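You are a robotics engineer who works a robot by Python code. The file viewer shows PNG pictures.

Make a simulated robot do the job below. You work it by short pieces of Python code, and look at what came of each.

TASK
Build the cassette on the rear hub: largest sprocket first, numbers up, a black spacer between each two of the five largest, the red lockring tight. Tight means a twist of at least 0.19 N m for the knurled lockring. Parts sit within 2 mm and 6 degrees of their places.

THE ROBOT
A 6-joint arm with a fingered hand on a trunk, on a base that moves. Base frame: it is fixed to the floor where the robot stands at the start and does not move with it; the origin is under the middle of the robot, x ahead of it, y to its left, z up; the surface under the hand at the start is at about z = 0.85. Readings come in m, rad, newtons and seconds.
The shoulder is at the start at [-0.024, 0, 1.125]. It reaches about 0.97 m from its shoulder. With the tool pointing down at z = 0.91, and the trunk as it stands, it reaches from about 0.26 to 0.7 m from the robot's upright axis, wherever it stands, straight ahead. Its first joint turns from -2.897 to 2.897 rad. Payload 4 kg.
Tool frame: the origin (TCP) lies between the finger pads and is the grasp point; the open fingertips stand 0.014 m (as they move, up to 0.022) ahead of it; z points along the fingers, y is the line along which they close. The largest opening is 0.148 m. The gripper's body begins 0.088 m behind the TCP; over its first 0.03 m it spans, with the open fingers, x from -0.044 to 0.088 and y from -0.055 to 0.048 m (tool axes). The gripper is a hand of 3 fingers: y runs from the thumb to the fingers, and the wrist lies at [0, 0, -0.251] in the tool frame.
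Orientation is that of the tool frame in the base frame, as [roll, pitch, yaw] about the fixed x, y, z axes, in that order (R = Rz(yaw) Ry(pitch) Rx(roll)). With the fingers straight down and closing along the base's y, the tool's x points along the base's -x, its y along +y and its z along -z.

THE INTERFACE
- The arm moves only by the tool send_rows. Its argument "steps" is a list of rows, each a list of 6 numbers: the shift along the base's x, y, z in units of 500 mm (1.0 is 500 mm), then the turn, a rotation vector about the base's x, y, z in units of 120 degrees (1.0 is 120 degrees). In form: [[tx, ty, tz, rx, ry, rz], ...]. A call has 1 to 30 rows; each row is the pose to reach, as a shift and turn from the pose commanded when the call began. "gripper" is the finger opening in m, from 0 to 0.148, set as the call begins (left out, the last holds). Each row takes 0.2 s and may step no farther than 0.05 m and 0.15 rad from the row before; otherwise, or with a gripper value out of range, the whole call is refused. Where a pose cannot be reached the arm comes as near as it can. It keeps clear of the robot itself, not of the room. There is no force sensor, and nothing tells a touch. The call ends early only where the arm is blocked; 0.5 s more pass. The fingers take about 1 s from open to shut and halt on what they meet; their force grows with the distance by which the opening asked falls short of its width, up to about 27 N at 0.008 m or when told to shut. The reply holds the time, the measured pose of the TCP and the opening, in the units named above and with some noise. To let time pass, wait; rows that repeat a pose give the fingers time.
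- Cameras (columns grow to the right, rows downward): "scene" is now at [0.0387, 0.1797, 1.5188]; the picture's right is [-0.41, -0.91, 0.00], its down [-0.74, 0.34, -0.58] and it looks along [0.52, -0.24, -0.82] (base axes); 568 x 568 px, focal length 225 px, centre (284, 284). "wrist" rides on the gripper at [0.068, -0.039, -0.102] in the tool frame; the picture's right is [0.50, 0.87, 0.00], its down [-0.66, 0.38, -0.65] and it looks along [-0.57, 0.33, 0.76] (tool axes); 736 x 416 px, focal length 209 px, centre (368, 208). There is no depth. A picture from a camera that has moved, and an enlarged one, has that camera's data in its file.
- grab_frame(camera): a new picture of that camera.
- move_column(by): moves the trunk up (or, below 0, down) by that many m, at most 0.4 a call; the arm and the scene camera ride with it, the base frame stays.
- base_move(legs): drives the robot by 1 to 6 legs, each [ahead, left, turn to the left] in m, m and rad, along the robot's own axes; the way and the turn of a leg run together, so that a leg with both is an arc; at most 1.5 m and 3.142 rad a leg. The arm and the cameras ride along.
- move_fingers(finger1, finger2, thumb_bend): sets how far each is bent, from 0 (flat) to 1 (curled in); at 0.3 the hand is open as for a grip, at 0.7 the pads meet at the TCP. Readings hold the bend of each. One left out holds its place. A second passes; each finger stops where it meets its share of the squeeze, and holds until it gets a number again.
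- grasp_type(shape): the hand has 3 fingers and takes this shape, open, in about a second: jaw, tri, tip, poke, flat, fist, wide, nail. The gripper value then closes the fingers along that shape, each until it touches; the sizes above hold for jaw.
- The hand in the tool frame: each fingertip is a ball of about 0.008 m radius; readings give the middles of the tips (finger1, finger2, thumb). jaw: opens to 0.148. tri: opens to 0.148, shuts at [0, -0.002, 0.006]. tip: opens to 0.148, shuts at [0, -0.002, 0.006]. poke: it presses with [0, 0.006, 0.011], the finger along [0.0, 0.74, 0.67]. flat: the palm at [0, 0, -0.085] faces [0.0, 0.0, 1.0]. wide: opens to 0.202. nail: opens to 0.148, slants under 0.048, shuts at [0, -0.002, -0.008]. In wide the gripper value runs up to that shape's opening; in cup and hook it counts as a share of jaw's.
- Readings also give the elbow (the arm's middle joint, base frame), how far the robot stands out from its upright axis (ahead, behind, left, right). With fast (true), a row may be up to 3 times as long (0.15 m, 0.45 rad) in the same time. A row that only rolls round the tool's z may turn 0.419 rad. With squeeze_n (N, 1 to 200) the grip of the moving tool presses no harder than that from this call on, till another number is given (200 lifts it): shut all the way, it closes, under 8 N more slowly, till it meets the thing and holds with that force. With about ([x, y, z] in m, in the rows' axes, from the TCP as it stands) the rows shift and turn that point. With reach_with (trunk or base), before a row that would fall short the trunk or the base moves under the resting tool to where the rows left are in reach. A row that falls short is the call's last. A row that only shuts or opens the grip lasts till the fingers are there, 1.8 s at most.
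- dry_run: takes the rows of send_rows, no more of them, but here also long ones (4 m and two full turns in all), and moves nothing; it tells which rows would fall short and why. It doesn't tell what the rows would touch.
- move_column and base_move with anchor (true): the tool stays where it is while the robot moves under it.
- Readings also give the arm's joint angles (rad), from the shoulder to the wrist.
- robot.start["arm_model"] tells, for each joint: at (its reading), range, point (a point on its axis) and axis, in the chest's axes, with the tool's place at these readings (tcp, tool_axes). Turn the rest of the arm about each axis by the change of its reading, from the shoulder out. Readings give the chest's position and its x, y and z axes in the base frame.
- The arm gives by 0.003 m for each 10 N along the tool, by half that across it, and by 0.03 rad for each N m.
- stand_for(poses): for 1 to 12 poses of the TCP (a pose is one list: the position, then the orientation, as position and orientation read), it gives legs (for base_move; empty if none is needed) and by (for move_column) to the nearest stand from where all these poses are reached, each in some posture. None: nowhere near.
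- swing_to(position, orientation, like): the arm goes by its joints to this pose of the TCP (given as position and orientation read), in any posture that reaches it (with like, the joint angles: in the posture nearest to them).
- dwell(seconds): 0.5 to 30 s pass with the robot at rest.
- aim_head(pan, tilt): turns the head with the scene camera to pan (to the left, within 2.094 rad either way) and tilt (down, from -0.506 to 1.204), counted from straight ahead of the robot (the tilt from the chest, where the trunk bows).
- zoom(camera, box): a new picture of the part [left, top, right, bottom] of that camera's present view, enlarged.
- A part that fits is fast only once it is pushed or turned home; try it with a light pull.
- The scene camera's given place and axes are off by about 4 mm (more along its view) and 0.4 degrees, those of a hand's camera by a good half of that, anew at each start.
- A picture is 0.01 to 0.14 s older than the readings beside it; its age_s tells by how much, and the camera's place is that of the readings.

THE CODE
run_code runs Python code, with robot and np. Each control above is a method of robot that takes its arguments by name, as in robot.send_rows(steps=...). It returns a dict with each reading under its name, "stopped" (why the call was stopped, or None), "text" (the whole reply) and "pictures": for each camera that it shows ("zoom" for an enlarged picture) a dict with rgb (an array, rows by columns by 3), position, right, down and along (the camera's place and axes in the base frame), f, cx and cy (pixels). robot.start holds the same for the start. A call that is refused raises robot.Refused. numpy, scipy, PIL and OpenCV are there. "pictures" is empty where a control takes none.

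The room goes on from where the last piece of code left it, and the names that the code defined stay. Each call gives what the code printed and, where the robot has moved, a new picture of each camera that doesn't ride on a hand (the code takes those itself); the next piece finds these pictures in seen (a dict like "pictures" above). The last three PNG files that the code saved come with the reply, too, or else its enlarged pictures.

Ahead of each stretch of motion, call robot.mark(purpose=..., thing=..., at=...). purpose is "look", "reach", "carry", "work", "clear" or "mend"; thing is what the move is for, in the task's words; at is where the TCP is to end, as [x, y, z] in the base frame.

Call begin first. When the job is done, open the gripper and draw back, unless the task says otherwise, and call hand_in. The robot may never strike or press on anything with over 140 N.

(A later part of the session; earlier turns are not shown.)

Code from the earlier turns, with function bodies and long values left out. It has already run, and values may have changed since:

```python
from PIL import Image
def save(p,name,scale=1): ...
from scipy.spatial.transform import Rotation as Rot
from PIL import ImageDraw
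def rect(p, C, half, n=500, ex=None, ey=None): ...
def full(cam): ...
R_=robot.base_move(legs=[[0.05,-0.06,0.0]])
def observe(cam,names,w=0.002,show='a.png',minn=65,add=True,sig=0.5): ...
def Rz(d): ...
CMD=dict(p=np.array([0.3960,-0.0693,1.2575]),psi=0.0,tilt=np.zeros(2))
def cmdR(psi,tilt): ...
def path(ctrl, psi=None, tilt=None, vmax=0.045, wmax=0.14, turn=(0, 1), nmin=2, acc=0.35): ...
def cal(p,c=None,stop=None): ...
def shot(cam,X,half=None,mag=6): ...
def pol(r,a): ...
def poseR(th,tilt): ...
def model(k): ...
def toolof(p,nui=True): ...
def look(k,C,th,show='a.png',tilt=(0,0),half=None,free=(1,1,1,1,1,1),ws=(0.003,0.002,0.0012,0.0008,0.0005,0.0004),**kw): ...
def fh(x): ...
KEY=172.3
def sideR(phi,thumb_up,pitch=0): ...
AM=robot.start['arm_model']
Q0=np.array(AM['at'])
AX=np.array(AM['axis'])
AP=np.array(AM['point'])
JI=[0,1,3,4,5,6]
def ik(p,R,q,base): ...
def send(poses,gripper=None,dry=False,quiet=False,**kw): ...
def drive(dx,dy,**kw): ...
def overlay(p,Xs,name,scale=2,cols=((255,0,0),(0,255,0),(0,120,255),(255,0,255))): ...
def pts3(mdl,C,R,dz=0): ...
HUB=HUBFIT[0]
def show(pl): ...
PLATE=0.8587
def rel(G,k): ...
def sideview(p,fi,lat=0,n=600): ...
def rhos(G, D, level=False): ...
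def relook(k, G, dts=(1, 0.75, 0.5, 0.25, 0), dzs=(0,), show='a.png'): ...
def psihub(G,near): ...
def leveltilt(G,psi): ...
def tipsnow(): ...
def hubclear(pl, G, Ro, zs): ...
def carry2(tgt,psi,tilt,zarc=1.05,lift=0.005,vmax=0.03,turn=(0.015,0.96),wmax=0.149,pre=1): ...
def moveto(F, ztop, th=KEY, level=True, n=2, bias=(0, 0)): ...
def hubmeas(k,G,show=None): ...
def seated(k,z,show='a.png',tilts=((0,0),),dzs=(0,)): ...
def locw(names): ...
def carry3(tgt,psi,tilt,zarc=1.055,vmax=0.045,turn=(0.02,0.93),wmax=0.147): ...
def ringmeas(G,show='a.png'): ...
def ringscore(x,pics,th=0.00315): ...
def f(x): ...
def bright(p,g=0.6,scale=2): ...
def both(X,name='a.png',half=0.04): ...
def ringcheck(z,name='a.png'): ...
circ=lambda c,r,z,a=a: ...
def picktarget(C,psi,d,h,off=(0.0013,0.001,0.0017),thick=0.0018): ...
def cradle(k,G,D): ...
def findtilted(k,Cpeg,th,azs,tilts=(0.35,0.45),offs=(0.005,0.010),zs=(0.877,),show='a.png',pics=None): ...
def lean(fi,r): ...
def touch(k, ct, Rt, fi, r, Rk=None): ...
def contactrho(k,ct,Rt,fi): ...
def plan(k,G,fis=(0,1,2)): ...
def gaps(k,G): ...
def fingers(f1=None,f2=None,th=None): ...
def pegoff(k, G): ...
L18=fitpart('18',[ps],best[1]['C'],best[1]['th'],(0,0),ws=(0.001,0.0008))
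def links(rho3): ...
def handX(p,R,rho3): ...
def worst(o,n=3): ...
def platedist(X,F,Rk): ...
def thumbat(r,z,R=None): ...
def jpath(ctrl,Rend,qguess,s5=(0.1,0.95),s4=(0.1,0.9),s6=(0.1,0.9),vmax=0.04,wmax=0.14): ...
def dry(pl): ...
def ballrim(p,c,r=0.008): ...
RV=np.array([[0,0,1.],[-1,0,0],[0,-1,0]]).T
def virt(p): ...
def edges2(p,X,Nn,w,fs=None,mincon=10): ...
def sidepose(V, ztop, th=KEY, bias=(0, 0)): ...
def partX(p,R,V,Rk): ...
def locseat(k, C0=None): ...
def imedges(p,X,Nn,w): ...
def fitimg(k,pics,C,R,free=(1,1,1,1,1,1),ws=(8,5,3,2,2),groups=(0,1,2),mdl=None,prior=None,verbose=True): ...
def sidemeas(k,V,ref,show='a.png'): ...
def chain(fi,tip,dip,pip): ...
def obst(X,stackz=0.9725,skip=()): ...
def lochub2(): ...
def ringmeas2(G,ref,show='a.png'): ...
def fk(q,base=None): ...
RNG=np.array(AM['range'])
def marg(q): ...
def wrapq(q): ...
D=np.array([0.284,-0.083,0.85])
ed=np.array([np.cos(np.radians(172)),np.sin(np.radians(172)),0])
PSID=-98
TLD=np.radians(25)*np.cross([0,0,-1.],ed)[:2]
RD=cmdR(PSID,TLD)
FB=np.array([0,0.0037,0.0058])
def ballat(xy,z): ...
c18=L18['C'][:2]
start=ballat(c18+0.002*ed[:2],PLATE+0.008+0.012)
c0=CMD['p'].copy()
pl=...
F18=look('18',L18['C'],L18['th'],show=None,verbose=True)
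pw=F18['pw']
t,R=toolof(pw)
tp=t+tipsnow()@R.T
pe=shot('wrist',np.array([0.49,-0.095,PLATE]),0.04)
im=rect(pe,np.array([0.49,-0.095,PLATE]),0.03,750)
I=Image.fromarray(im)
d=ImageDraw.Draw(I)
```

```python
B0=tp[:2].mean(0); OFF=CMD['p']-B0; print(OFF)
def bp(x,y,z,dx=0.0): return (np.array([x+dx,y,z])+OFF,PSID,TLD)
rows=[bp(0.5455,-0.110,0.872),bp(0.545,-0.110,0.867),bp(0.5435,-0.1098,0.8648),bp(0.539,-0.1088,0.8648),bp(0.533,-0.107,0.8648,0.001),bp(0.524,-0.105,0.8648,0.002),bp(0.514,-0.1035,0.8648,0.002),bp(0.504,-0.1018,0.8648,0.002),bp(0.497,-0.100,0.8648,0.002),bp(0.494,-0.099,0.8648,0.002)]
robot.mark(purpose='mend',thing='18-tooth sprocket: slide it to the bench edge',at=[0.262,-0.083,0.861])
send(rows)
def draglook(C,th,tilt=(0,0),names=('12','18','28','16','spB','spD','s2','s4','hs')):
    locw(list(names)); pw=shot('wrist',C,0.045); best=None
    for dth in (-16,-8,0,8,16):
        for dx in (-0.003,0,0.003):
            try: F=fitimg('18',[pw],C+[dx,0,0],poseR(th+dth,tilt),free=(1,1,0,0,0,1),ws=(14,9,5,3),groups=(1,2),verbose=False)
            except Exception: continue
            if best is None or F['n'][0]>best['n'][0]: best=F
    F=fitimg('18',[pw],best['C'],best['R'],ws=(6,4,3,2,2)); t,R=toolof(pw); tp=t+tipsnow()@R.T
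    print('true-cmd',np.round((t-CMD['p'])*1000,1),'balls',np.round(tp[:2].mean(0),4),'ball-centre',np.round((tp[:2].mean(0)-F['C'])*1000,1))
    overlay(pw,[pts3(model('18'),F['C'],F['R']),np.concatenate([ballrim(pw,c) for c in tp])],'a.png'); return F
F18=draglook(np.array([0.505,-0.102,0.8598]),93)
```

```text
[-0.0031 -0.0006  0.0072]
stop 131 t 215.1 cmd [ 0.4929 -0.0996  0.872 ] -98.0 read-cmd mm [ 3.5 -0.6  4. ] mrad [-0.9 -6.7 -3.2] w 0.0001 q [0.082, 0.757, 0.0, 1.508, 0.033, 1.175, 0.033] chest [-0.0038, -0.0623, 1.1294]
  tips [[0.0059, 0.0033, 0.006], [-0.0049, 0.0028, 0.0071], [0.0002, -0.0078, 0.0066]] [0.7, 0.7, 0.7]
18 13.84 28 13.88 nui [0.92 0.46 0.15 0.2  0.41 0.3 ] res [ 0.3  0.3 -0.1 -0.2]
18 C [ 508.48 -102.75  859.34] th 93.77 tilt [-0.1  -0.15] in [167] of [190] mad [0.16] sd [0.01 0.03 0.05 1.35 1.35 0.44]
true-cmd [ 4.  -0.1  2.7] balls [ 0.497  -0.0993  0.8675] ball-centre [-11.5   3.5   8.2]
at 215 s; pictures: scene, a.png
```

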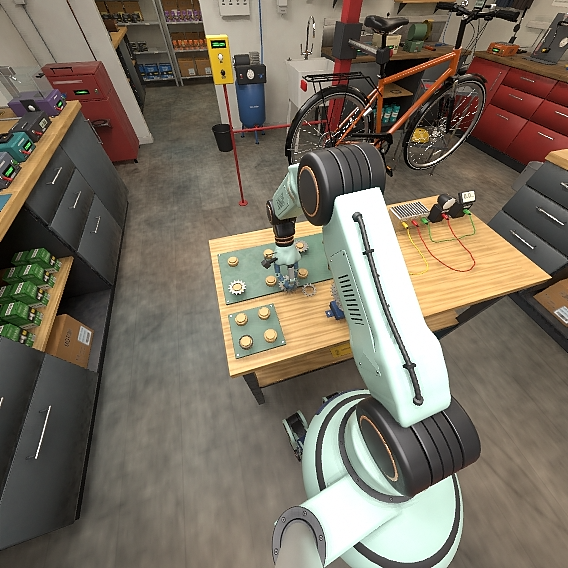

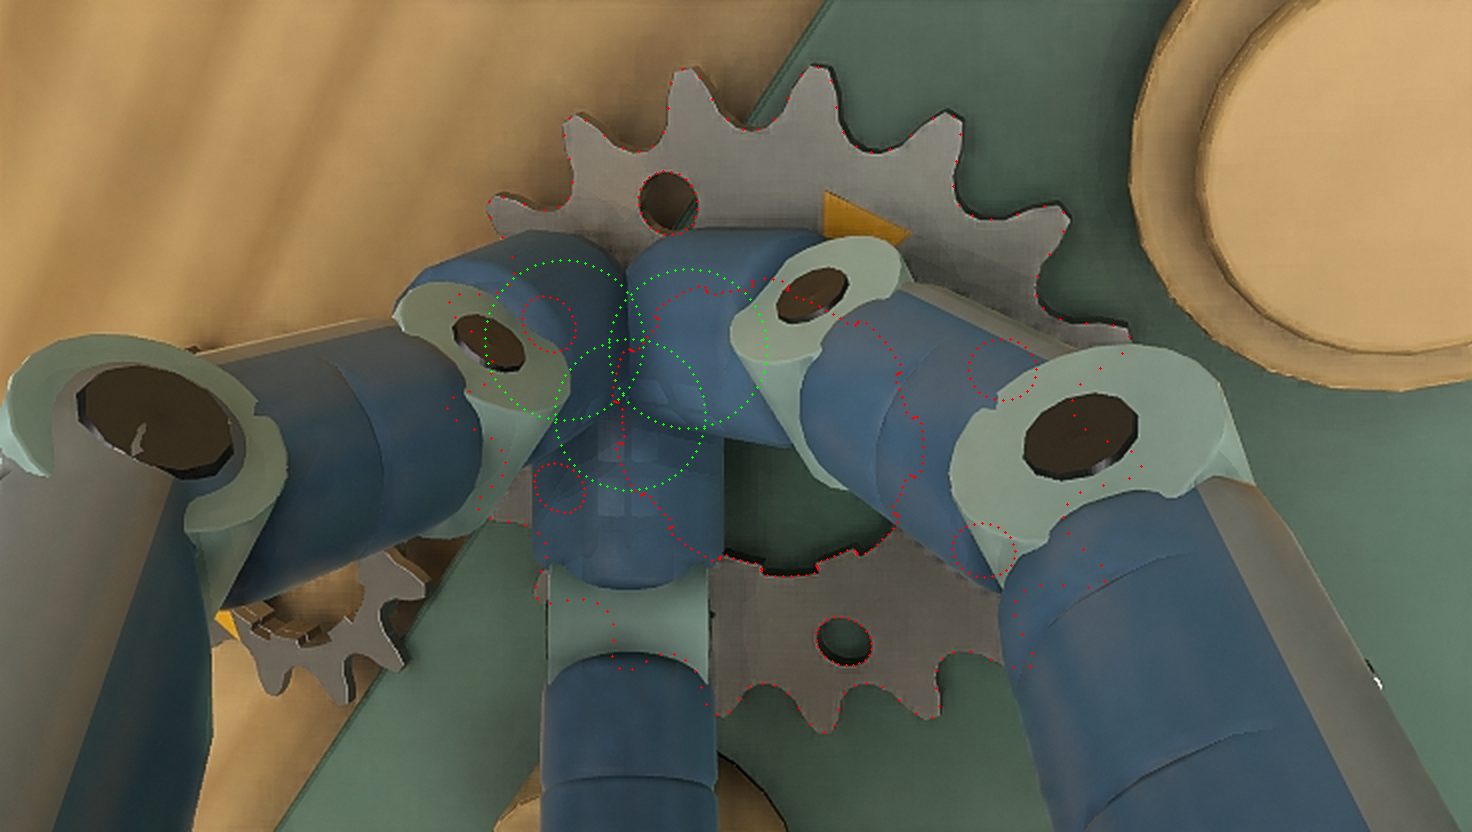

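```python
z0=0.8652
pts=[(0.492,-0.0982,0),(0.486,-0.0965,0.3),(0.481,-0.0948,2),(0.477,-0.0935,4),(0.472,-0.0918,5.5),(0.465,-0.0895,7),(0.456,-0.087,9),(0.445,-0.0845,10),(0.433,-0.0825,10),(0.423,-0.0815,10),(0.419,-0.0812,10)]
send([bp(x,y,z0-d/1000) for x,y,d in pts])
F18=draglook(np.array([0.433,-0.084,0.850]),F18['th'])
save(shot('scene',np.array([0.44,-0.1,0.85]),0.07),'b.png',1.5)
```

```text
stop 132 t 217.5 cmd [ 0.4159 -0.0818  0.8624] -98.0 read-cmd mm [ 1.7 -0.3  4.5] mrad [-0.7 -4.7 -3.2] w 0.0001 q [0.059, 0.63, 0.0, 1.834, 0.047, 0.976, 0.042] chest [-0.0038, -0.0621, 1.1294]
  tips [[0.0059, 0.0033, 0.006], [-0.0052, 0.003, 0.0059], [-0.0006, -0.0082, 0.0074]] [0.7, 0.7, 0.7]
18 13.84 s2 2.77 nui [ 0.01 -0.37 -0.55  0.68  0.72 -0.2 ] res [ 0.   0.1 -0.  -0.2]
18 C [430.33 -84.31 850.35] th 86.29 tilt [-0.12 -0.06] in [172] of [209] mad [0.24] sd [0.01 0.03 0.06 1.35 1.31 0.46]
true-cmd [3.1 0.6 3.3] balls [ 0.4195 -0.0809  0.859 ] ball-centre [-10.9   3.4   8.7]
at 218 s; pictures: scene, a.png, b.png
```

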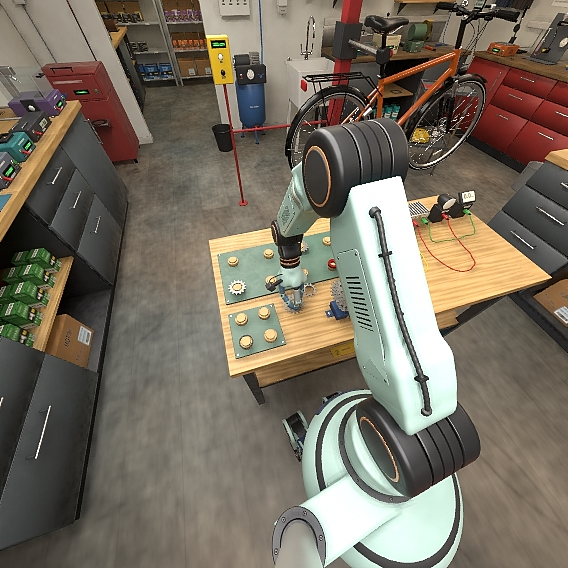

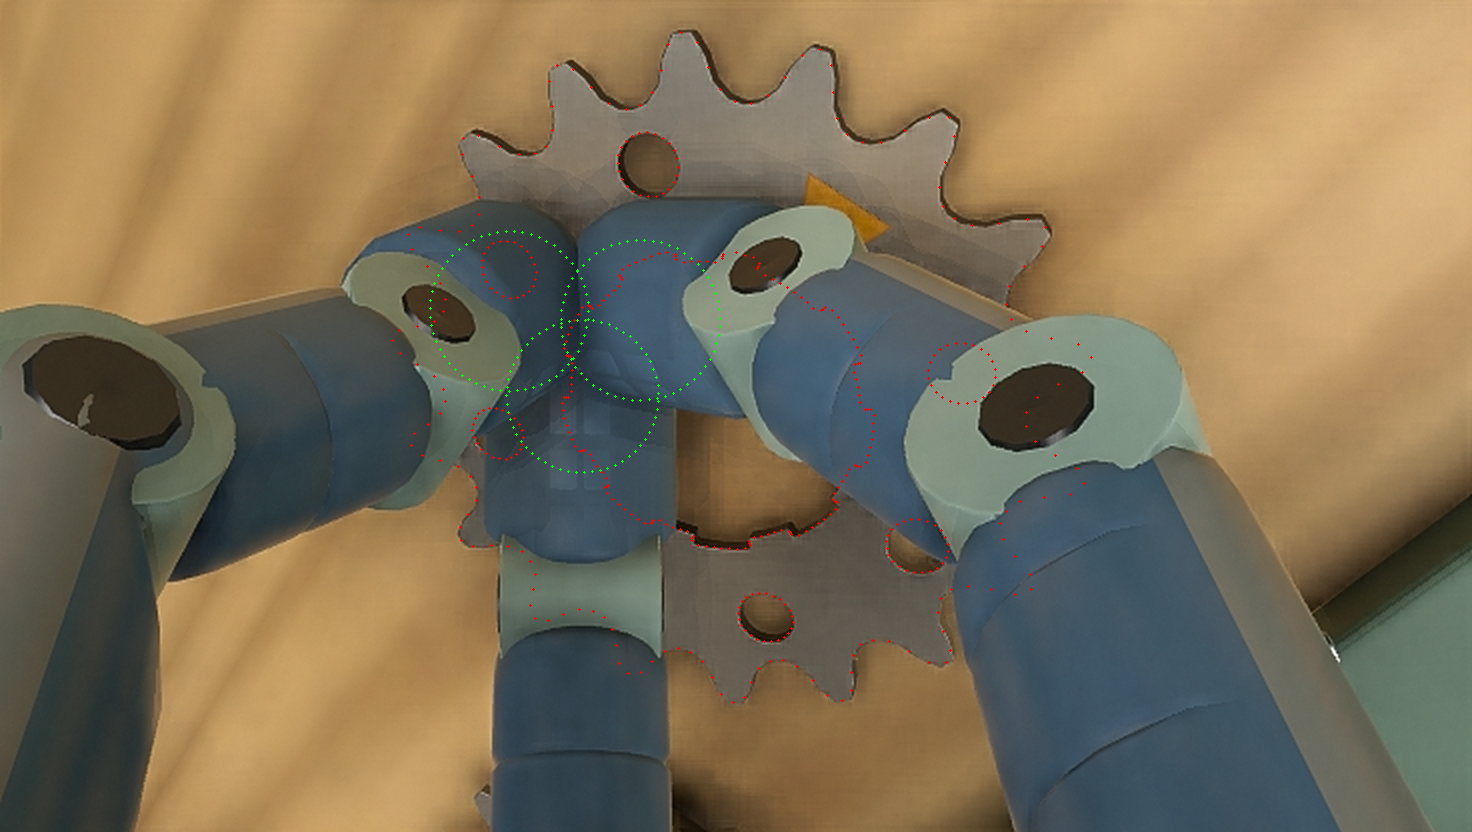

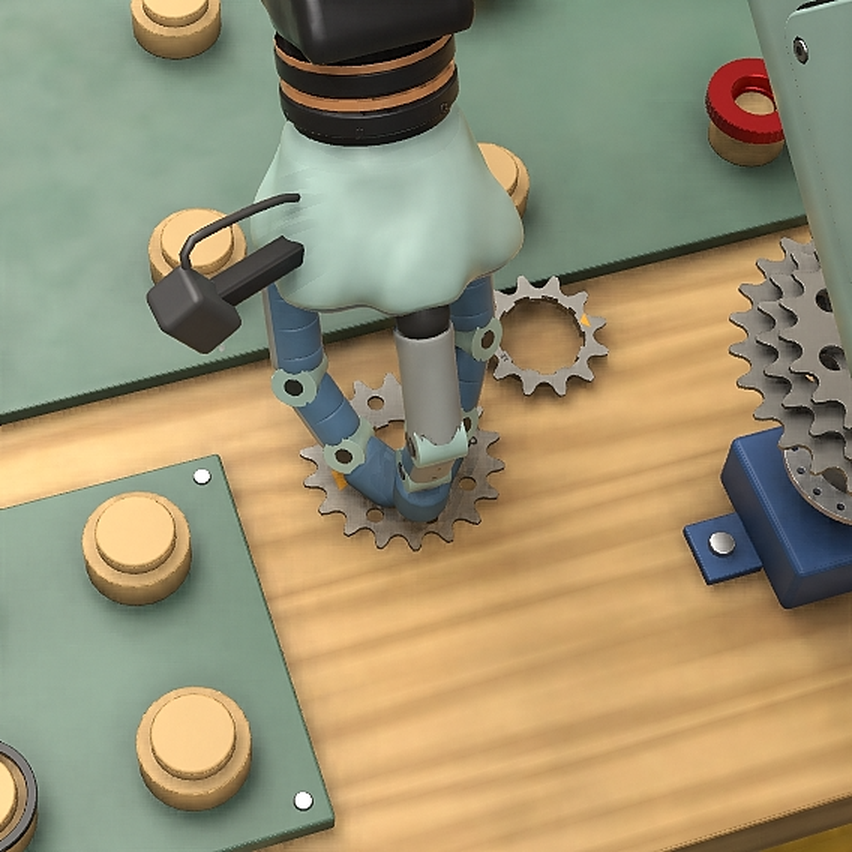

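```python
FBt=RD.T@(-OFF)   # ball middle in the commanded tool frame, with the present offsets
def bp2(x,y,z,rot):
    Rr=Rz(rot)@RD; return (np.array([x,y,z])-Rr@FB+(OFF+RD@FB),Rr)
xs=[0.413,0.400,0.382,0.362,0.342,0.322,0.304,0.289,0.278,0.271,0.267]
rot=[1,4,8,12,16,19,22,24,25,25,25]; zs=[0.8558]+[0.8562]*7+[0.8566,0.8568,0.857]
rows=[bp2(x,-0.0812-0.001*i/10,z,r) for i,(x,r,z) in enumerate(zip(xs,rot,zs))]
print([worst(obst(handX(p,R,[.0075]*3),skip=('plate',)),1)[0] for p,R in rows]); print(dry(rows)); assert dry(rows).startswith('every')
send(rows)
F18=draglook(np.array([0.278,-0.081,0.850]),F18['th']+15)
save(shot('scene',np.array([0.28,-0.083,0.85]),0.07),'b.png',1.5)
edge=lambda y:0.2595+(y+0.075)*0.14
print('inside the edge mm',(F18['C'][0]-edge(F18['C'][1]))*990)
```

```text
[('pspB', 49.2), ('pspB', 45.6), ('pspB', 44.5), ('hub', 42.0), ('hub', 38.0), ('hub', 36.5), ('hub', 37.4), ('hub', 38.4), ('hub', 39.9), ('hub', 40.9), ('hub', 41.6)]
every row is in reach
stop 133 t 220.0 cmd [ 0.264  -0.0832  0.8642] -98.0 read-cmd mm [ 2.3 -0.3  3.3] mrad [ 2.  -6.4 -3.5] w 0.0001 q [-0.035, 0.419, 0.0, 2.372, -0.192, 0.644, -0.084] chest [-0.0037, -0.0621, 1.1294]
  tips [[0.0059, 0.0033, 0.006], [-0.0064, 0.0026, 0.0068], [-0.0006, -0.0082, 0.0074]] [0.7, 0.7, 0.7]
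s2 2.92 s4 2.78 nui [-0.35  0.19 -0.17 -1.45  0.32  0.86] res [ 0.   0.1 -0.1 -0.1]
18 C [278.61 -81.7  850.27] th 111.2 tilt [-0.19 -0.19] in [168] of [201] mad [0.24] sd [0.01 0.03 0.06 1.41 1.2  0.44]
true-cmd [ 1.9 -0.1  2.1] balls [ 0.2659 -0.0836  0.8593] ball-centre [-12.7  -1.9   9. ]
inside the edge mm 19.844373245164046
at 220 s; pictures: scene, a.png, b.png
```

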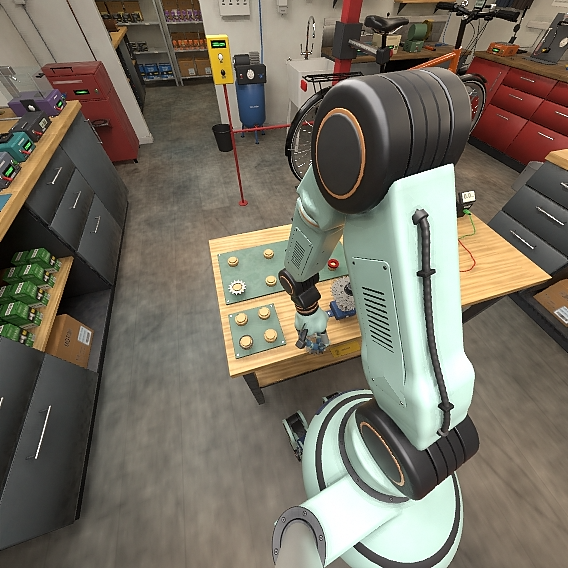

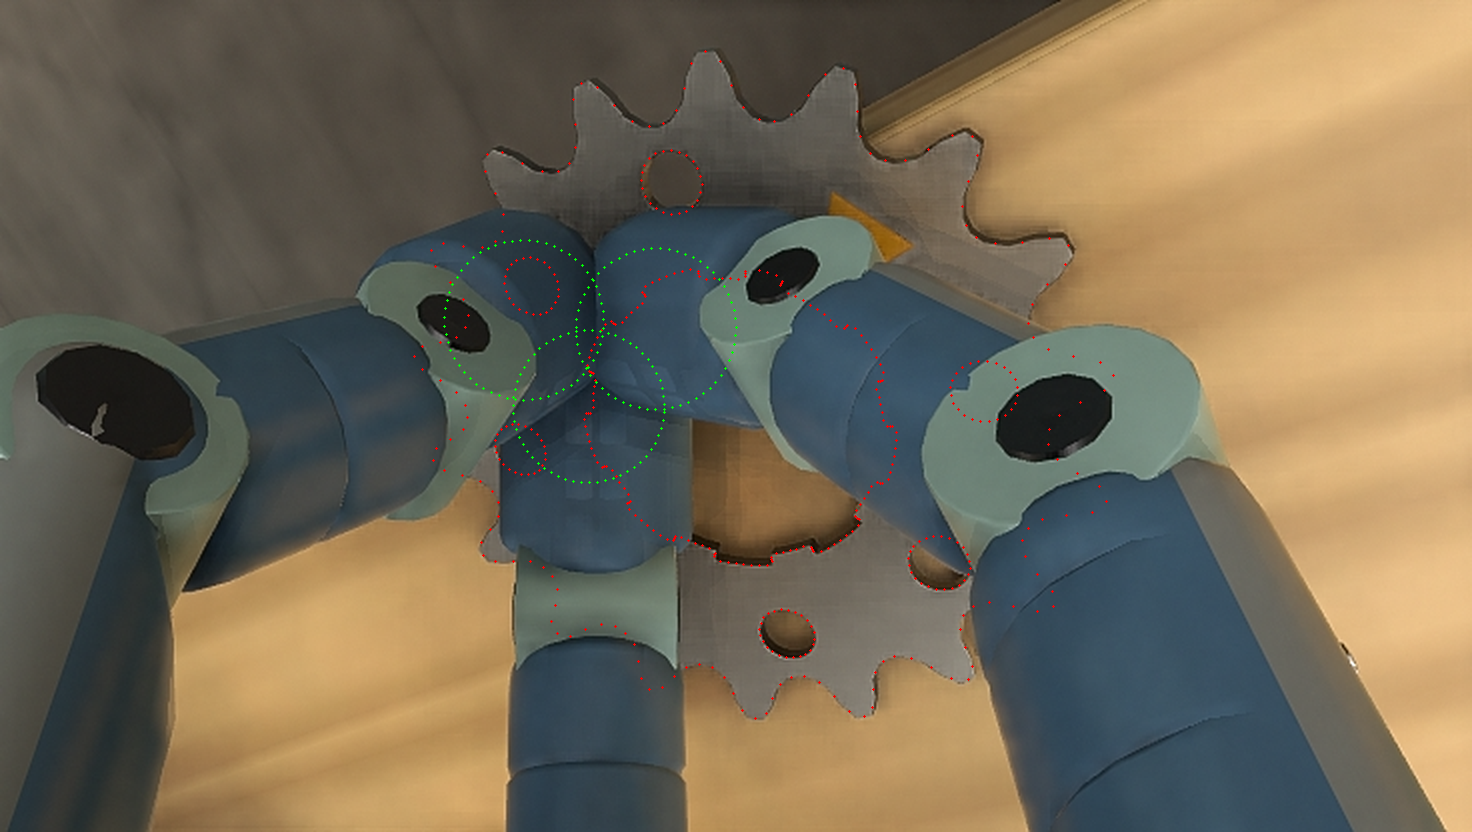

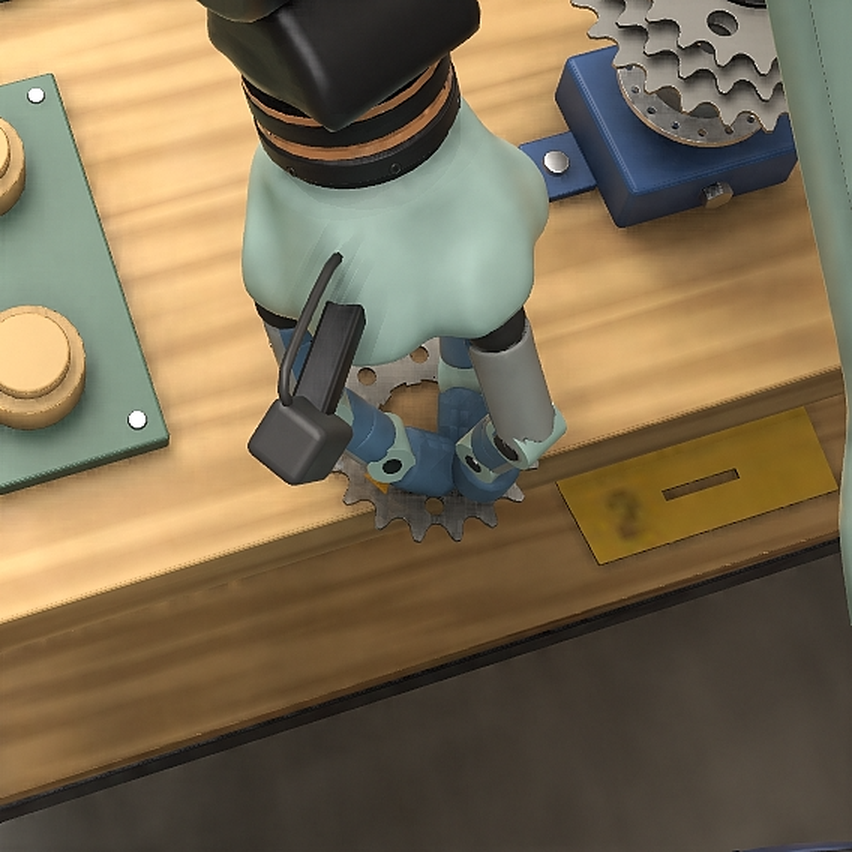

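```python
p=CMD['p'].copy(); R=CMD['R']
rows=[(p+[-0.002,0.0002,0],R),(p+[-0.0042,0.0005,0.0002],R),(p+[-0.0042,0.0005,0.001],R),(p+[-0.0042,0.0005,0.007],R),(p+[-0.004,0.0005,0.025],R),(p+[-0.002,0.0005,0.045],R),(p+[0,0.0005,0.055],R)]
print(dry(rows)); assert dry(rows).startswith('every')
send(rows)
F18=draglook(F18['C']+[-0.004,0,0],F18['th'])
ps=shot('scene',F18['C'],0.05); overlay(ps,[pts3(model('18'),F18['C'],F18['R'])],'b.png',scale=1.5)
print('inside the edge mm',(F18['C'][0]-edge(F18['C'][1]))*990)
D=F18['C']
for b in [(-0.16,-0.2),(-0.19,-0.2),(-0.19,-0.24),(-0.22,-0.2),(-0.22,-0.24),(-0.25,-0.24)]:
    s=''
    for phi in (-16,-8,0):
        for back_ in (0.036,0.075):
            R=sideR(phi,True,0); q,e=ik(D-R[:,2]*back_,R,[-0.5,1.1,0,2.3,0.6,-1.8,-2.9],b); q=wrapq(q); w=fk(q,b)[2][5]
            s+=' |%d q3 %.2f q5 %.2f q6 %.2f r %.2f'%(phi,q[3],q[5],q[6],np.linalg.norm(w[:2]-b))
        R=sideR(phi+KEY-F18['th'],True,-4); q,e=ik(np.r_[HUB,0.99]-R[:,2]*0.036,R,[0.55,0.86,0,2.0,-1.2,-1.6,-2.9],b); q=wrapq(q); s+=' hub q6 %.2f\n'%q[6]
    print(b,'\n'+s,end='')
```

```text
every row is in reach
stop 134 t 221.8 cmd [ 0.264  -0.0827  0.9192] -98.0 read-cmd mm [0.5 1.4 2.3] mrad [ 2.  -6.4 -3.5] w 0.0001 q [-0.042, 0.258, 0.0, 2.377, -0.159, 0.798, -0.122] chest [-0.0038, -0.0621, 1.1294]
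  tips [[0.0059, 0.0033, 0.006], [-0.0064, 0.0026, 0.0068], [0.0007, -0.0071, 0.0067]] [0.7, 0.7, 0.7]
spB 13.97 spD 13.95 s2 2.91 s4 2.82 nui [ 1.02  0.32  0.12  2.31  1.6  -0.7 ] res [ 0.   0.3  0.1  0.7  0.1 -1.1  0.1  0.2]
18 C [274.55 -81.38 850.91] th 110.49 tilt [-0.17  0.26] in [242] of [249] mad [0.17] sd [0.01 0.02 0.07 1.56 1.59 0.43]
true-cmd [0.5 0.9 1.6] balls [ 0.2645 -0.082   0.9138] ball-centre [-10.1  -0.6  62.9]
inside the edge mm 15.787587272860604
(-0.16, -0.2) 
 |-16 q3 2.23 q5 -1.85 q6 -2.83 r 0.25 |-16 q3 2.27 q5 -1.84 q6 -2.75 r 0.24 hub q6 -2.99
 |-8 q3 2.31 q5 -1.98 q6 -2.80 r 0.22 |-8 q3 2.35 q5 -1.99 q6 -2.69 r 0.20 hub q6 -2.90
 |0 q3 2.36 q5 -2.12 q6 -2.85 r 0.19 |0 q3 2.42 q5 -2.18 q6 -2.72 r 0.16 hub q6 -2.81
(-0.19, -0.2) 
 |-16 q3 2.18 q5 -1.83 q6 -2.90 r 0.27 |-16 q3 2.23 q5 -1.84 q6 -2.83 r 0.26 hub q6 -2.93
 |-8 q3 2.26 q5 -1.94 q6 -2.88 r 0.24 |-8 q3 2.31 q5 -1.98 q6 -2.78 r 0.22 hub q6 -2.83
 |0 q3 2.31 q5 -2.06 q6 -2.94 r 0.21 |0 q3 2.38 q5 -2.14 q6 -2.83 r 0.18 hub q6 -2.74
(-0.19, -0.24) 
 |-16 q3 2.11 q5 -1.78 q6 -2.96 r 0.30 |-16 q3 2.15 q5 -1.78 q6 -2.90 r 0.29 hub q6 -2.97
 |-8 q3 2.20 q5 -1.87 q6 -2.92 r 0.27 |-8 q3 2.25 q5 -1.89 q6 -2.84 r 0.25 hub q6 -2.88
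 |0 q3 2.26 q5 -1.98 q6 -2.93 r 0.24 |0 q3 2.32 q5 -2.04 q6 -2.83 r 0.21 hub q6 -2.79
(-0.22, -0.2) 
 |-16 q3 2.13 q5 -1.80 q6 -2.97 r 0.29 |-16 q3 2.18 q5 -1.82 q6 -2.90 r 0.28 hub q6 -2.86
 |-8 q3 2.20 q5 -1.90 q6 -2.96 r 0.26 |-8 q3 2.26 q5 -1.95 q6 -2.87 r 0.24 hub q6 -2.77
 |0 q3 2.26 q5 -1.99 q6 -3.00 r 0.24 |0 q3 2.33 q5 -2.08 q6 -2.91 r 0.21 hub q6 -2.68
(-0.22, -0.24) 
 |-16 q3 2.06 q5 -1.75 q6 -3.02 r 0.32 |-16 q3 2.10 q5 -1.77 q6 -2.96 r 0.31 hub q6 -2.91
 |-8 q3 2.14 q5 -1.83 q6 -2.99 r 0.29 |-8 q3 2.20 q5 -1.87 q6 -2.91 r 0.27 hub q6 -2.82
 |0 q3 2.21 q5 -1.92 q6 -3.00 r 0.26 |0 q3 2.28 q5 -2.00 q6 -2.91 r 0.23 hub q6 -2.72
(-0.25, -0.24) 
 |-16 q3 2.00 q5 -1.71 q6 -3.08 r 0.34 |-16 q3 2.05 q5 -1.75 q6 -3.03 r 0.33 hub q6 -2.85
 |-8 q3 2.08 q5 -1.79 q6 -3.05 r 0.31 |-8 q3 2.15 q5 -1.84 q6 -2.98 r 0.29 hub q6 -2.75
 |0 q3 2.15 q5 -1.86 q6 -3.05 r 0.29 |0 q3 2.22 q5 -1.94 q6 -2.98 r 0.25 hub q6 -2.65
at 222 s; pictures: scene, a.png, b.png
```

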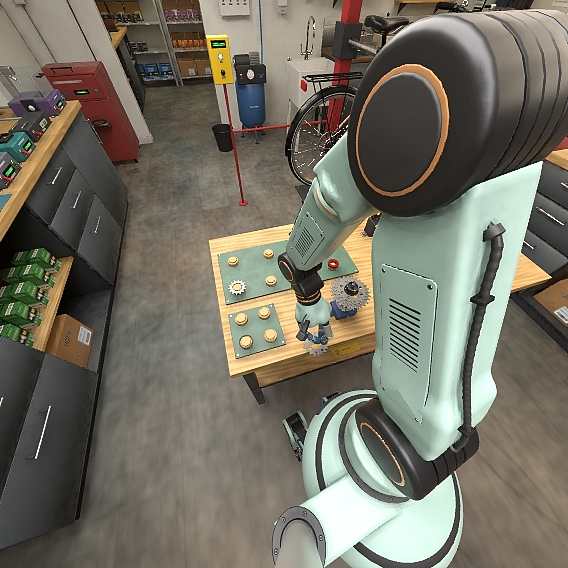

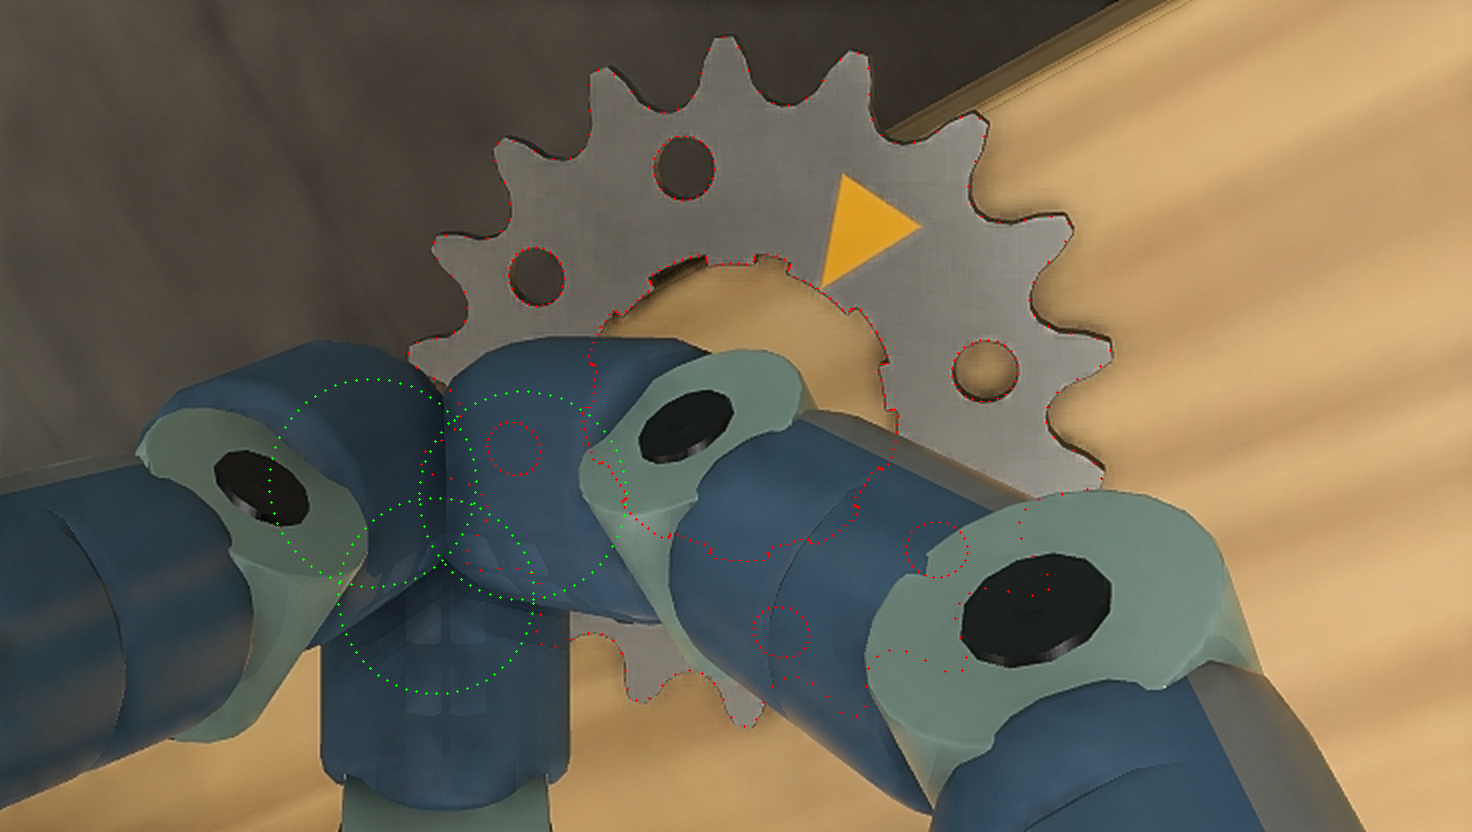

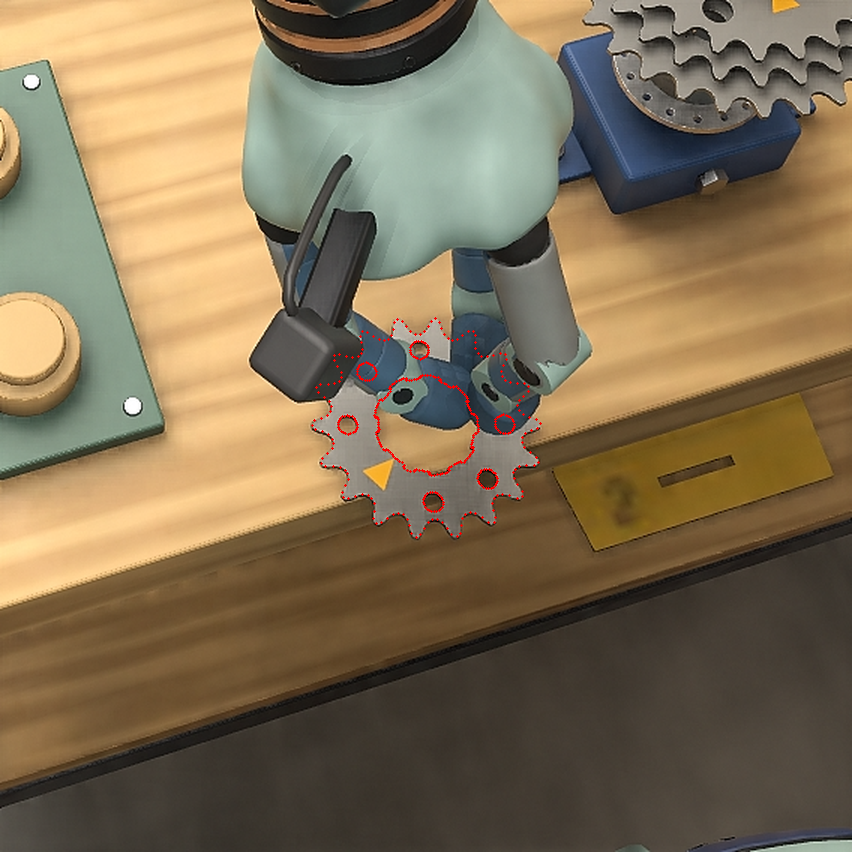

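```python
robot.mark(purpose='mend',thing='18-tooth sprocket: stand back to pinch its overhang',at=[float(CMD['p'][0]-0.248),float(CMD['p'][1]-0.15),float(CMD['p'][2])])
drive(-0.247,-0.152)
```

```text
base [-0.194, -0.2098, 0.001] cam [-0.1541 -0.033   1.5188] turn 0.002598121543850418
stop 135 t 224.1 cmd [ 0.0206 -0.2315  0.9192] -97.85 read-cmd mm [0.7 0.7 1.1] mrad [-0.8 -4.2 -3.1] w 0.0001 q [-0.04, 0.264, 0.0, 2.375, -0.159, 0.798, -0.122] chest [-0.2475, -0.2122, 1.1291]
  tips [[0.0059, 0.0033, 0.006], [-0.0064, 0.0026, 0.0068], [0.0007, -0.0071, 0.0067]] [0.7, 0.7, 0.7]
at 224 s; pictures: scene
```

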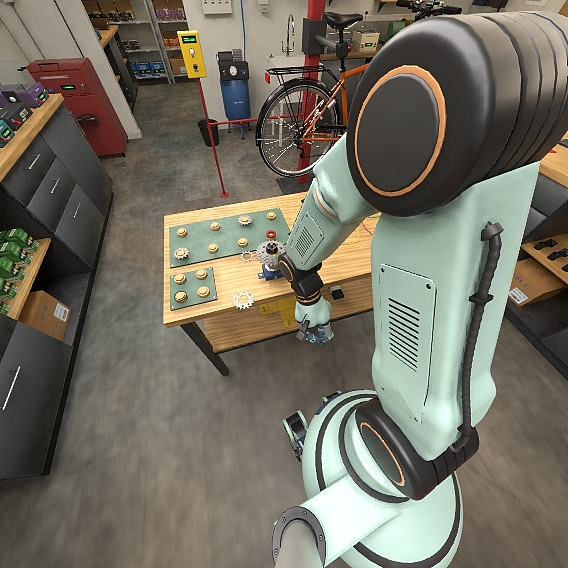

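```python
observe('scene',['28','24','21','16','14','12','18','spA','spB','spC','spD','s1','s3','s4','m1','m2','hs'],0.002,None,add=False)
ps=shot('scene',F18['C'],0.05); Fs=fitimg('18',[ps],np.r_[F18['C'][:2],0.8505],Rz(F18['th']),free=(1,1,0,0,0,1),ws=(4,3,2))
D18=np.r_[F18['C'][:2],0.8505]; PHI=-12; dd=np.r_[pol(1,PHI),0]
RP=sideR(PHI,True,-1.0)
# pinched, the part's top face lies 3.6 mm above the TCP and the tips 5 mm ahead of it
PICK=D18-dd*(0.030+0.005)-[0,0,0.0036]; PRE=PICK-dd*0.035
c0=CMD['p']
for ctrl,kw in (([c0+[0.06,0.02,0.0],[0.17,-0.16,0.93],[0.205,-0.11,0.90],PRE+[-0.004,-0.004,0.008],PRE],dict(s5=(0.05,0.97),s4=(0.55,0.97),s6=(0.0,0.9))),
                ([c0+[0.07,0.01,0.01],[0.20,-0.17,0.93],[0.215,-0.115,0.905],PRE+[-0.004,-0.004,0.012],PRE],dict(s5=(0.05,0.95),s4=(0.5,0.95),s6=(0.0,0.9)))):
    pl,Ps,Rs,QS=jpath(ctrl,RP,[-0.5,1.1,0,2.3,0.6,-1.8,-2.9],vmax=0.04,wmax=0.147,**kw); print(len(pl),'max elbow',QS[:,3].max().round(2),dry(pl[:30]))
    for i in range(0,201,20):
        X=handX(Ps[i],Rs[i],[.021]*3); g=np.hypot(np.maximum(edge(X[:,1])-0.024-X[:,0],0),np.maximum(X[:,2]-0.8505,0))-X[:,3]
        print('  ',np.round(Ps[i],3),np.round(QS[i],2),'bench gap',round(g.min()*1000),worst(obst(X,skip=('plate',)),1)[0])
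```

```text
scene 28 [-0.25  0.11] 14.01 0.18 88 
scene 24 [-0.34  0.19] 13.97 0.17 83 
scene 21 [-0.01 -0.16] 14.02 0.27 62 REJ
scene 16 [-0.04  0.01] 13.9 0.2 83 REJ
scene 14 [-0.12  0.05] 13.88 0.15 89 
scene 12 [-0.25  0.24] 13.98 0.19 75 
scene 18 [-0.32  0.18] 13.94 0.17 79 
scene spA [-0.22  0.08] 13.93 0.16 80 
scene spB [-0.17  0.06] 13.95 0.2 74 
scene spC [-0.01  0.04] 13.97 0.13 99 
scene spD [0.08 0.28] 14.13 0.19 76 
scene s1 [0.05 0.11] 2.96 0.1 108 
scene s3 [-0.06  0.08] 2.92 0.16 93 
scene s4 [0.09 0.04] 3.0 0.12 109 
scene m1 [-0.17  0.14] 2.95 0.14 84 
scene m2 [0.   0.13] 2.94 0.15 95 
scene hs [0.13 0.14] 4.35 0.12 97 
18 C [274.81 -81.25 850.5 ] th 110.47 tilt [-0.  0.] in [459] of [465] mad [0.15] sd [0.02 0.02 0.   0.   0.   0.59]
27 max elbow 2.67 would fall short: row 13, 14, 15, 16, 17, 18, 19, 20, 21, 22, 23, 24 (row 13: joint 3 at its end (1 is at the shoulder); short by 0.002 m and 0.052 rad; another posture of the arm reaches the last pose; with reach_with the robot looks for a place from which the rows are in reach)
   [ 0.021 -0.232  0.919] [-0.04  0.27  0.    2.38 -0.16  0.8  -0.12] bench gap 158 ('hub', 168.7)
   [ 0.07  -0.212  0.92 ] [-0.09  0.25  0.    2.33 -0.16  0.71 -0.32] bench gap 119 ('hub', 139.5)
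   [ 0.112 -0.192  0.922] [-0.12  0.19  0.    2.37 -0.16  0.49 -0.6 ] bench gap 95 ('hub', 110.5)
   [ 0.145 -0.171  0.923] [-0.13  0.16  0.    2.45 -0.16  0.19 -0.93] bench gap 82 ('hub', 97.2)
   [ 0.168 -0.152  0.92 ] [-0.14  0.19  0.    2.54 -0.16 -0.14 -1.29] bench gap 72 ('hub', 99.5)
   [ 0.185 -0.135  0.913] [-0.14  0.27  0.    2.61 -0.16 -0.5  -1.67] bench gap 58 ('hub', 90.9)
   [ 0.195 -0.119  0.903] [-0.18  0.42  0.    2.66 -0.07 -0.86 -2.03] bench gap 48 ('hub', 86.6)
   [ 0.2   -0.103  0.889] [-0.36  0.6   0.    2.66  0.22 -1.2  -2.37] bench gap 33 ('hub', 95.3)
   [ 0.202 -0.087  0.873] [-0.57  0.84  0.    2.57  0.56 -1.5  -2.64] bench gap 24 ('hub', 109.3)
   [ 0.204 -0.074  0.857] [-0.71  1.08  0.    2.4   0.87 -1.74 -2.84] bench gap 19 ('hub', 118.6)
   [ 0.206 -0.067  0.847] [-0.75  1.22  0.    2.24  1.01 -1.86 -2.84] bench gap 15 ('hub', 121.0)
27 max elbow 2.65 would fall short: row 15, 16, 17, 18, 19, 20, 21, 22, 23, 24 (row 15: joint 3 at its end (1 is at the shoulder); short by 0.007 m and 0.14 rad; another posture of the arm reaches the last pose; with reach_with the robot looks for a place from which the rows are in reach)
   [ 0.021 -0.232  0.919] [-0.04  0.27  0.    2.38 -0.16  0.8  -0.12] bench gap 158 ('hub', 168.7)
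   [ 0.079 -0.219  0.926] [-0.07  0.24  0.    2.32 -0.16  0.71 -0.32] bench gap 116 ('hub', 134.4)
   [ 0.128 -0.201  0.928] [-0.09  0.19  0.    2.35 -0.16  0.48 -0.6 ] bench gap 91 ('hub', 95.4)
   [ 0.165 -0.18   0.927] [-0.1   0.18  0.    2.42 -0.16  0.18 -0.93] bench gap 75 ('hub', 75.7)
   [ 0.19  -0.161  0.923] [-0.11  0.21  0.    2.5  -0.16 -0.17 -1.29] bench gap 62 ('hub', 76.5)
   [ 0.204 -0.143  0.916] [-0.11  0.29  0.    2.58 -0.16 -0.53 -1.67] bench gap 53 ('hub', 71.1)
   [ 0.209 -0.125  0.906] [-0.21  0.43  0.    2.64  0.04 -0.9  -2.03] bench gap 38 ('hub', 73.6)
   [ 0.209 -0.107  0.893] [-0.4   0.63  0.    2.64  0.34 -1.24 -2.37] bench gap 27 ('hub', 86.3)
   [ 0.207 -0.089  0.876] [-0.6   0.87  0.    2.54  0.67 -1.54 -2.64] bench gap 20 ('hub', 105.5)
   [ 0.205 -0.075  0.86 ] [-0.72  1.11  0.    2.36  0.93 -1.78 -2.84] bench gap 17 ('hub', 117.0)
   [ 0.206 -0.067  0.847] [-0.75  1.22  0.    2.24  1.01 -1.86 -2.84] bench gap 15 ('hub', 121.0)
at 224 s; pictures: scene, 1823_zoom.png, 1824_zoom.png, 1826_zoom.png
```

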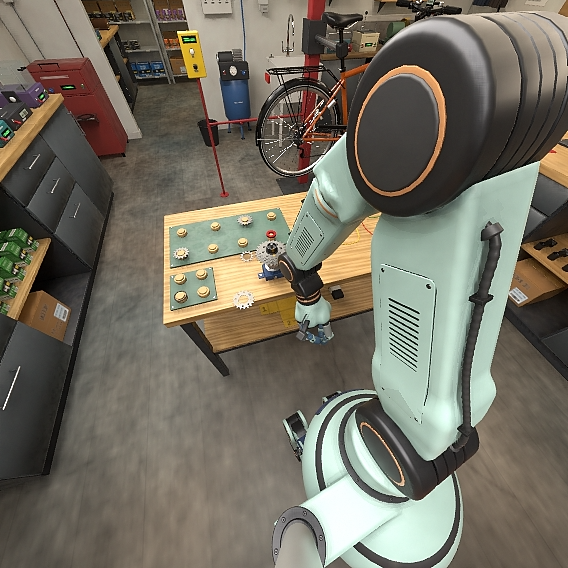

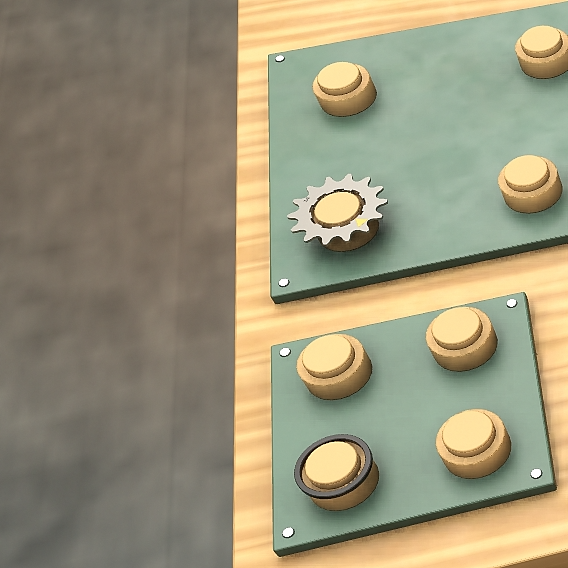

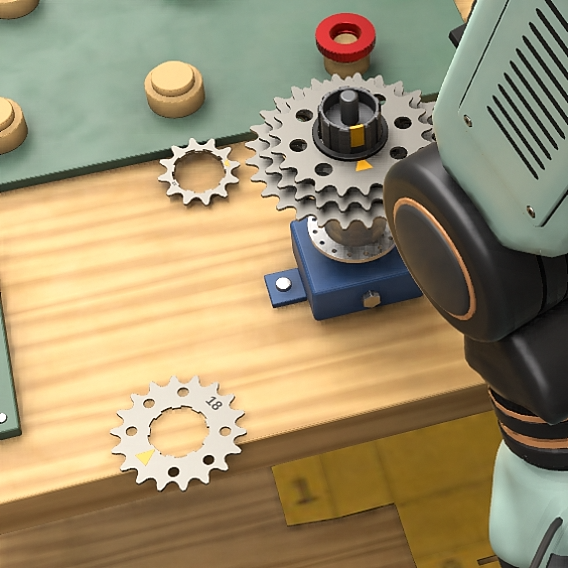

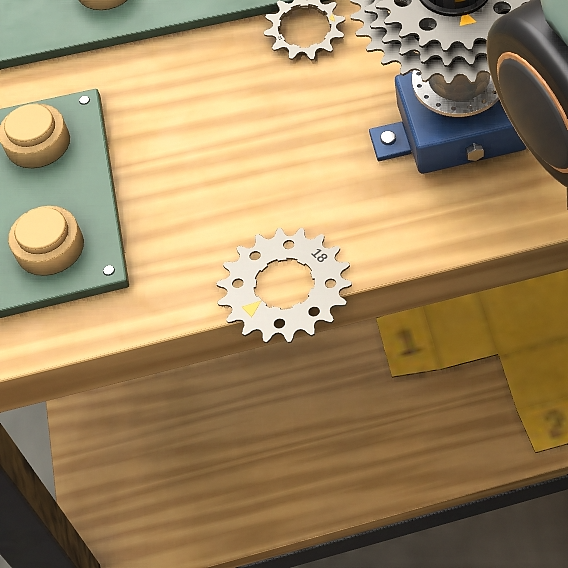

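```python
for ctrl,kw in (([c0+[0.06,0.02,-0.02],[0.165,-0.16,0.86],[0.195,-0.11,0.84],PRE+[-0.012,-0.004,-0.002],PRE],dict(s5=(0.05,0.97),s4=(0.5,0.97),s6=(0.0,0.92))),):
    pl,Ps,Rs,QS=jpath(ctrl,RP,[-0.5,1.1,0,2.3,0.6,-1.8,-2.9],vmax=0.04,wmax=0.147,**kw); print(len(pl),'max elbow',QS[:,3].max().round(2),dry(pl[:30]))
    for i in range(0,201,20):
        X=handX(Ps[i],Rs[i],[.021]*3); g=np.hypot(np.maximum(edge(X[:,1])-0.024-X[:,0],0),np.maximum(X[:,2]-0.8505,0))-X[:,3]
        print('  ',np.round(Ps[i],3),np.round(QS[i],2),'bench gap',round(g.min()*1000),worst(obst(X,skip=('plate',)),1)[0])
```

```text
27 max elbow 2.61 would fall short: row 16, 17, 18, 19, 20, 21, 22 (row 16: joint 3 at its end (1 is at the shoulder); short by 0.007 m and 0.157 rad; another posture of the arm reaches the last pose; with reach_with the robot looks for a place from which the rows are in reach)
   [ 0.021 -0.232  0.919] [-0.04  0.27  0.    2.38 -0.16  0.8  -0.12] bench gap 158 ('hub', 168.7)
   [ 0.07  -0.212  0.901] [-0.09  0.33  0.    2.3  -0.16  0.71 -0.32] bench gap 109 ('hub', 130.3)
   [ 0.11  -0.192  0.885] [-0.11  0.33  0.    2.32 -0.16  0.49 -0.58] bench gap 70 ('hub', 109.3)
   [ 0.141 -0.171  0.871] [-0.13  0.34  0.    2.39 -0.16  0.19 -0.91] bench gap 46 ('hub', 95.1)
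   [ 0.163 -0.152  0.859] [-0.13  0.38  0.    2.47 -0.16 -0.14 -1.26] bench gap 35 ('hub', 101.1)
   [ 0.177 -0.135  0.851] [-0.14  0.46  0.    2.54 -0.16 -0.5  -1.63] bench gap 29 ('hub', 97.3)
   [ 0.186 -0.119  0.846] [-0.23  0.57  0.    2.6   0.03 -0.86 -1.99] bench gap 19 ('hub', 94.3)
   [ 0.191 -0.103  0.844] [-0.41  0.73  0.    2.6   0.32 -1.2  -2.32] bench gap 15 ('hub', 101.7)
   [ 0.194 -0.087  0.844] [-0.6   0.92  0.    2.53  0.63 -1.5  -2.6 ] bench gap 18 ('hub', 114.6)
   [ 0.198 -0.074  0.845] [-0.72  1.12  0.    2.38  0.89 -1.74 -2.81] bench gap 23 ('hub', 122.9)
   [ 0.206 -0.067  0.847] [-0.75  1.22  0.    2.24  1.01 -1.86 -2.84] bench gap 15 ('hub', 121.0)
at 224 s; pictures: scene
```

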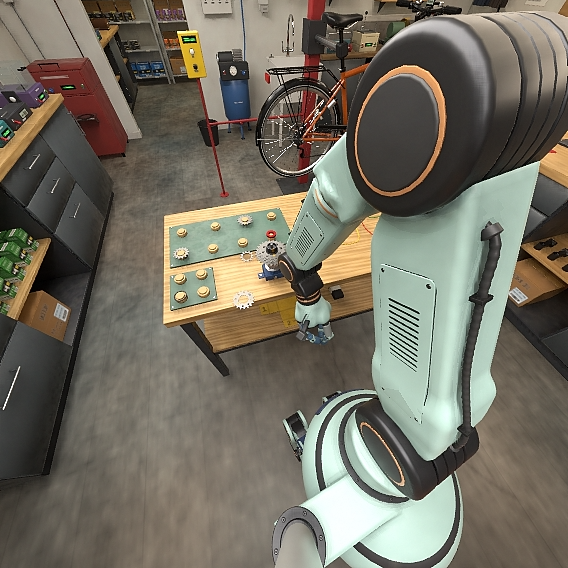

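```python
cands=[]
for ym,zm,s4 in ((-0.075,0.85,(0.35,0.9)),(-0.05,0.85,(0.35,0.9)),(-0.05,0.84,(0.25,0.85)),(-0.03,0.85,(0.4,0.9))):
    ctrl=[c0+[0.06,0.035,-0.02],[0.165,(ym-0.17)/2,zm+0.015],[0.195,ym,zm],PRE+[-0.012,0.004,0.0],PRE]
    pl,Ps,Rs,QS=jpath(ctrl,RP,[-0.5,1.1,0,2.3,0.6,-1.8,-2.9],vmax=0.04,wmax=0.147,s5=(0.05,0.97),s4=s4,s6=(0.0,0.92))
    gs=[]
    for p,R in zip(Ps,Rs):
        X=handX(p,R,[.021]*3); gs.append((np.hypot(np.maximum(edge(X[:,1])-0.024-X[:,0],0),np.maximum(X[:,2]-0.8505,0))-X[:,3]).min())
    r=dry(pl[:30]); print(ym,zm,s4,len(pl),'max elbow',QS[:,3].max().round(2),'gap',round(min(gs)*1000),r[:90]); cands.append((pl,r))
```

```text
-0.075 0.85 (0.35, 0.9) 26 max elbow 2.57 gap 15 would fall short: row 16 (row 16: joint 3 at its end (1 is at the shoulder); short by 0.00
-0.05 0.85 (0.35, 0.9) 27 max elbow 2.56 gap 15 every row is in reach
-0.05 0.84 (0.25, 0.85) 26 max elbow 2.52 gap 15 every row is in reach
-0.03 0.85 (0.4, 0.9) 27 max elbow 2.56 gap 15 every row is in reach
at 224 s; pictures: scene
```

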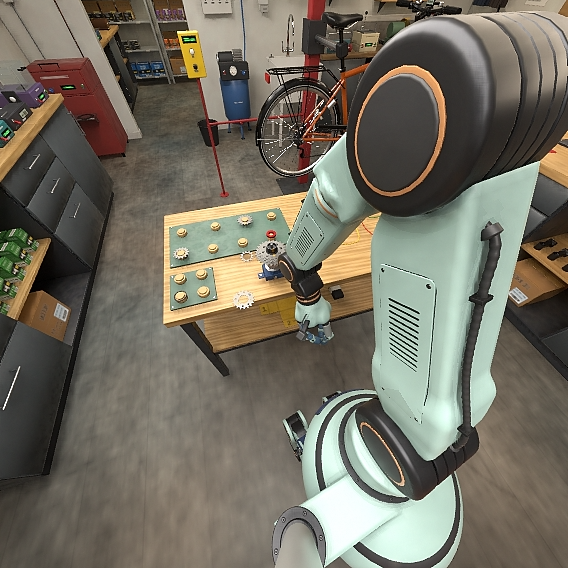

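```python
robot.mark(purpose='mend',thing='18-tooth sprocket: come round to pinch its overhang',at=[float(x) for x in PICK])
send(cands[2][0],gripper=0.032)
pw=shot('wrist',D18,0.05); Fw=fitimg('18',[pw],D18,Rz(F18['th']),ws=(14,9,6,4,3,2),prior=(1,1,1,0.005,0.005,0.005)); t,R=toolof(pw)
d=D18-Fw['C']; print('true-cmd',np.round((t+d-CMD['p'])*1000,1),'part in virtual frame',np.round((R@RV).T@(Fw['C']-t)*1000,1))
tp=t+tipsnow()@R.T
overlay(pw,[pts3(model('18'),Fw['C'],Fw['R']),np.concatenate([ballrim(pw,c) for c in tp])],'a.png'); save(shot('scene',D18-dd*0.04,0.07),'b.png',1.5)
```

```text
stop 136 t 229.6 cmd [ 0.2061 -0.0668  0.8469] -97.85 read-cmd mm [0.1 1.3 2.8] mrad [2.  4.4 0.2] w 0.0318 q [-0.75, 1.215, 0.0, 2.248, 1.011, -1.855, -2.84] chest [-0.2474, -0.212, 1.1291]
  tips [[0.0207, 0.0123, 0.0056], [-0.0202, 0.0123, 0.0059], [-0.0002, -0.0245, 0.0057]] [0.61, 0.61, 0.61]
18 C [273.98 -81.62 851.11] th 110.45 tilt [-0.06 -0.07] in [392] of [429] mad [0.3] sd [0.11 0.02 0.02 0.35 0.31 0.56]
true-cmd [0.7 0.3 0.7] part in virtual frame [69.3 -0.3  4.4]
at 230 s; pictures: scene, a.png, b.png
```

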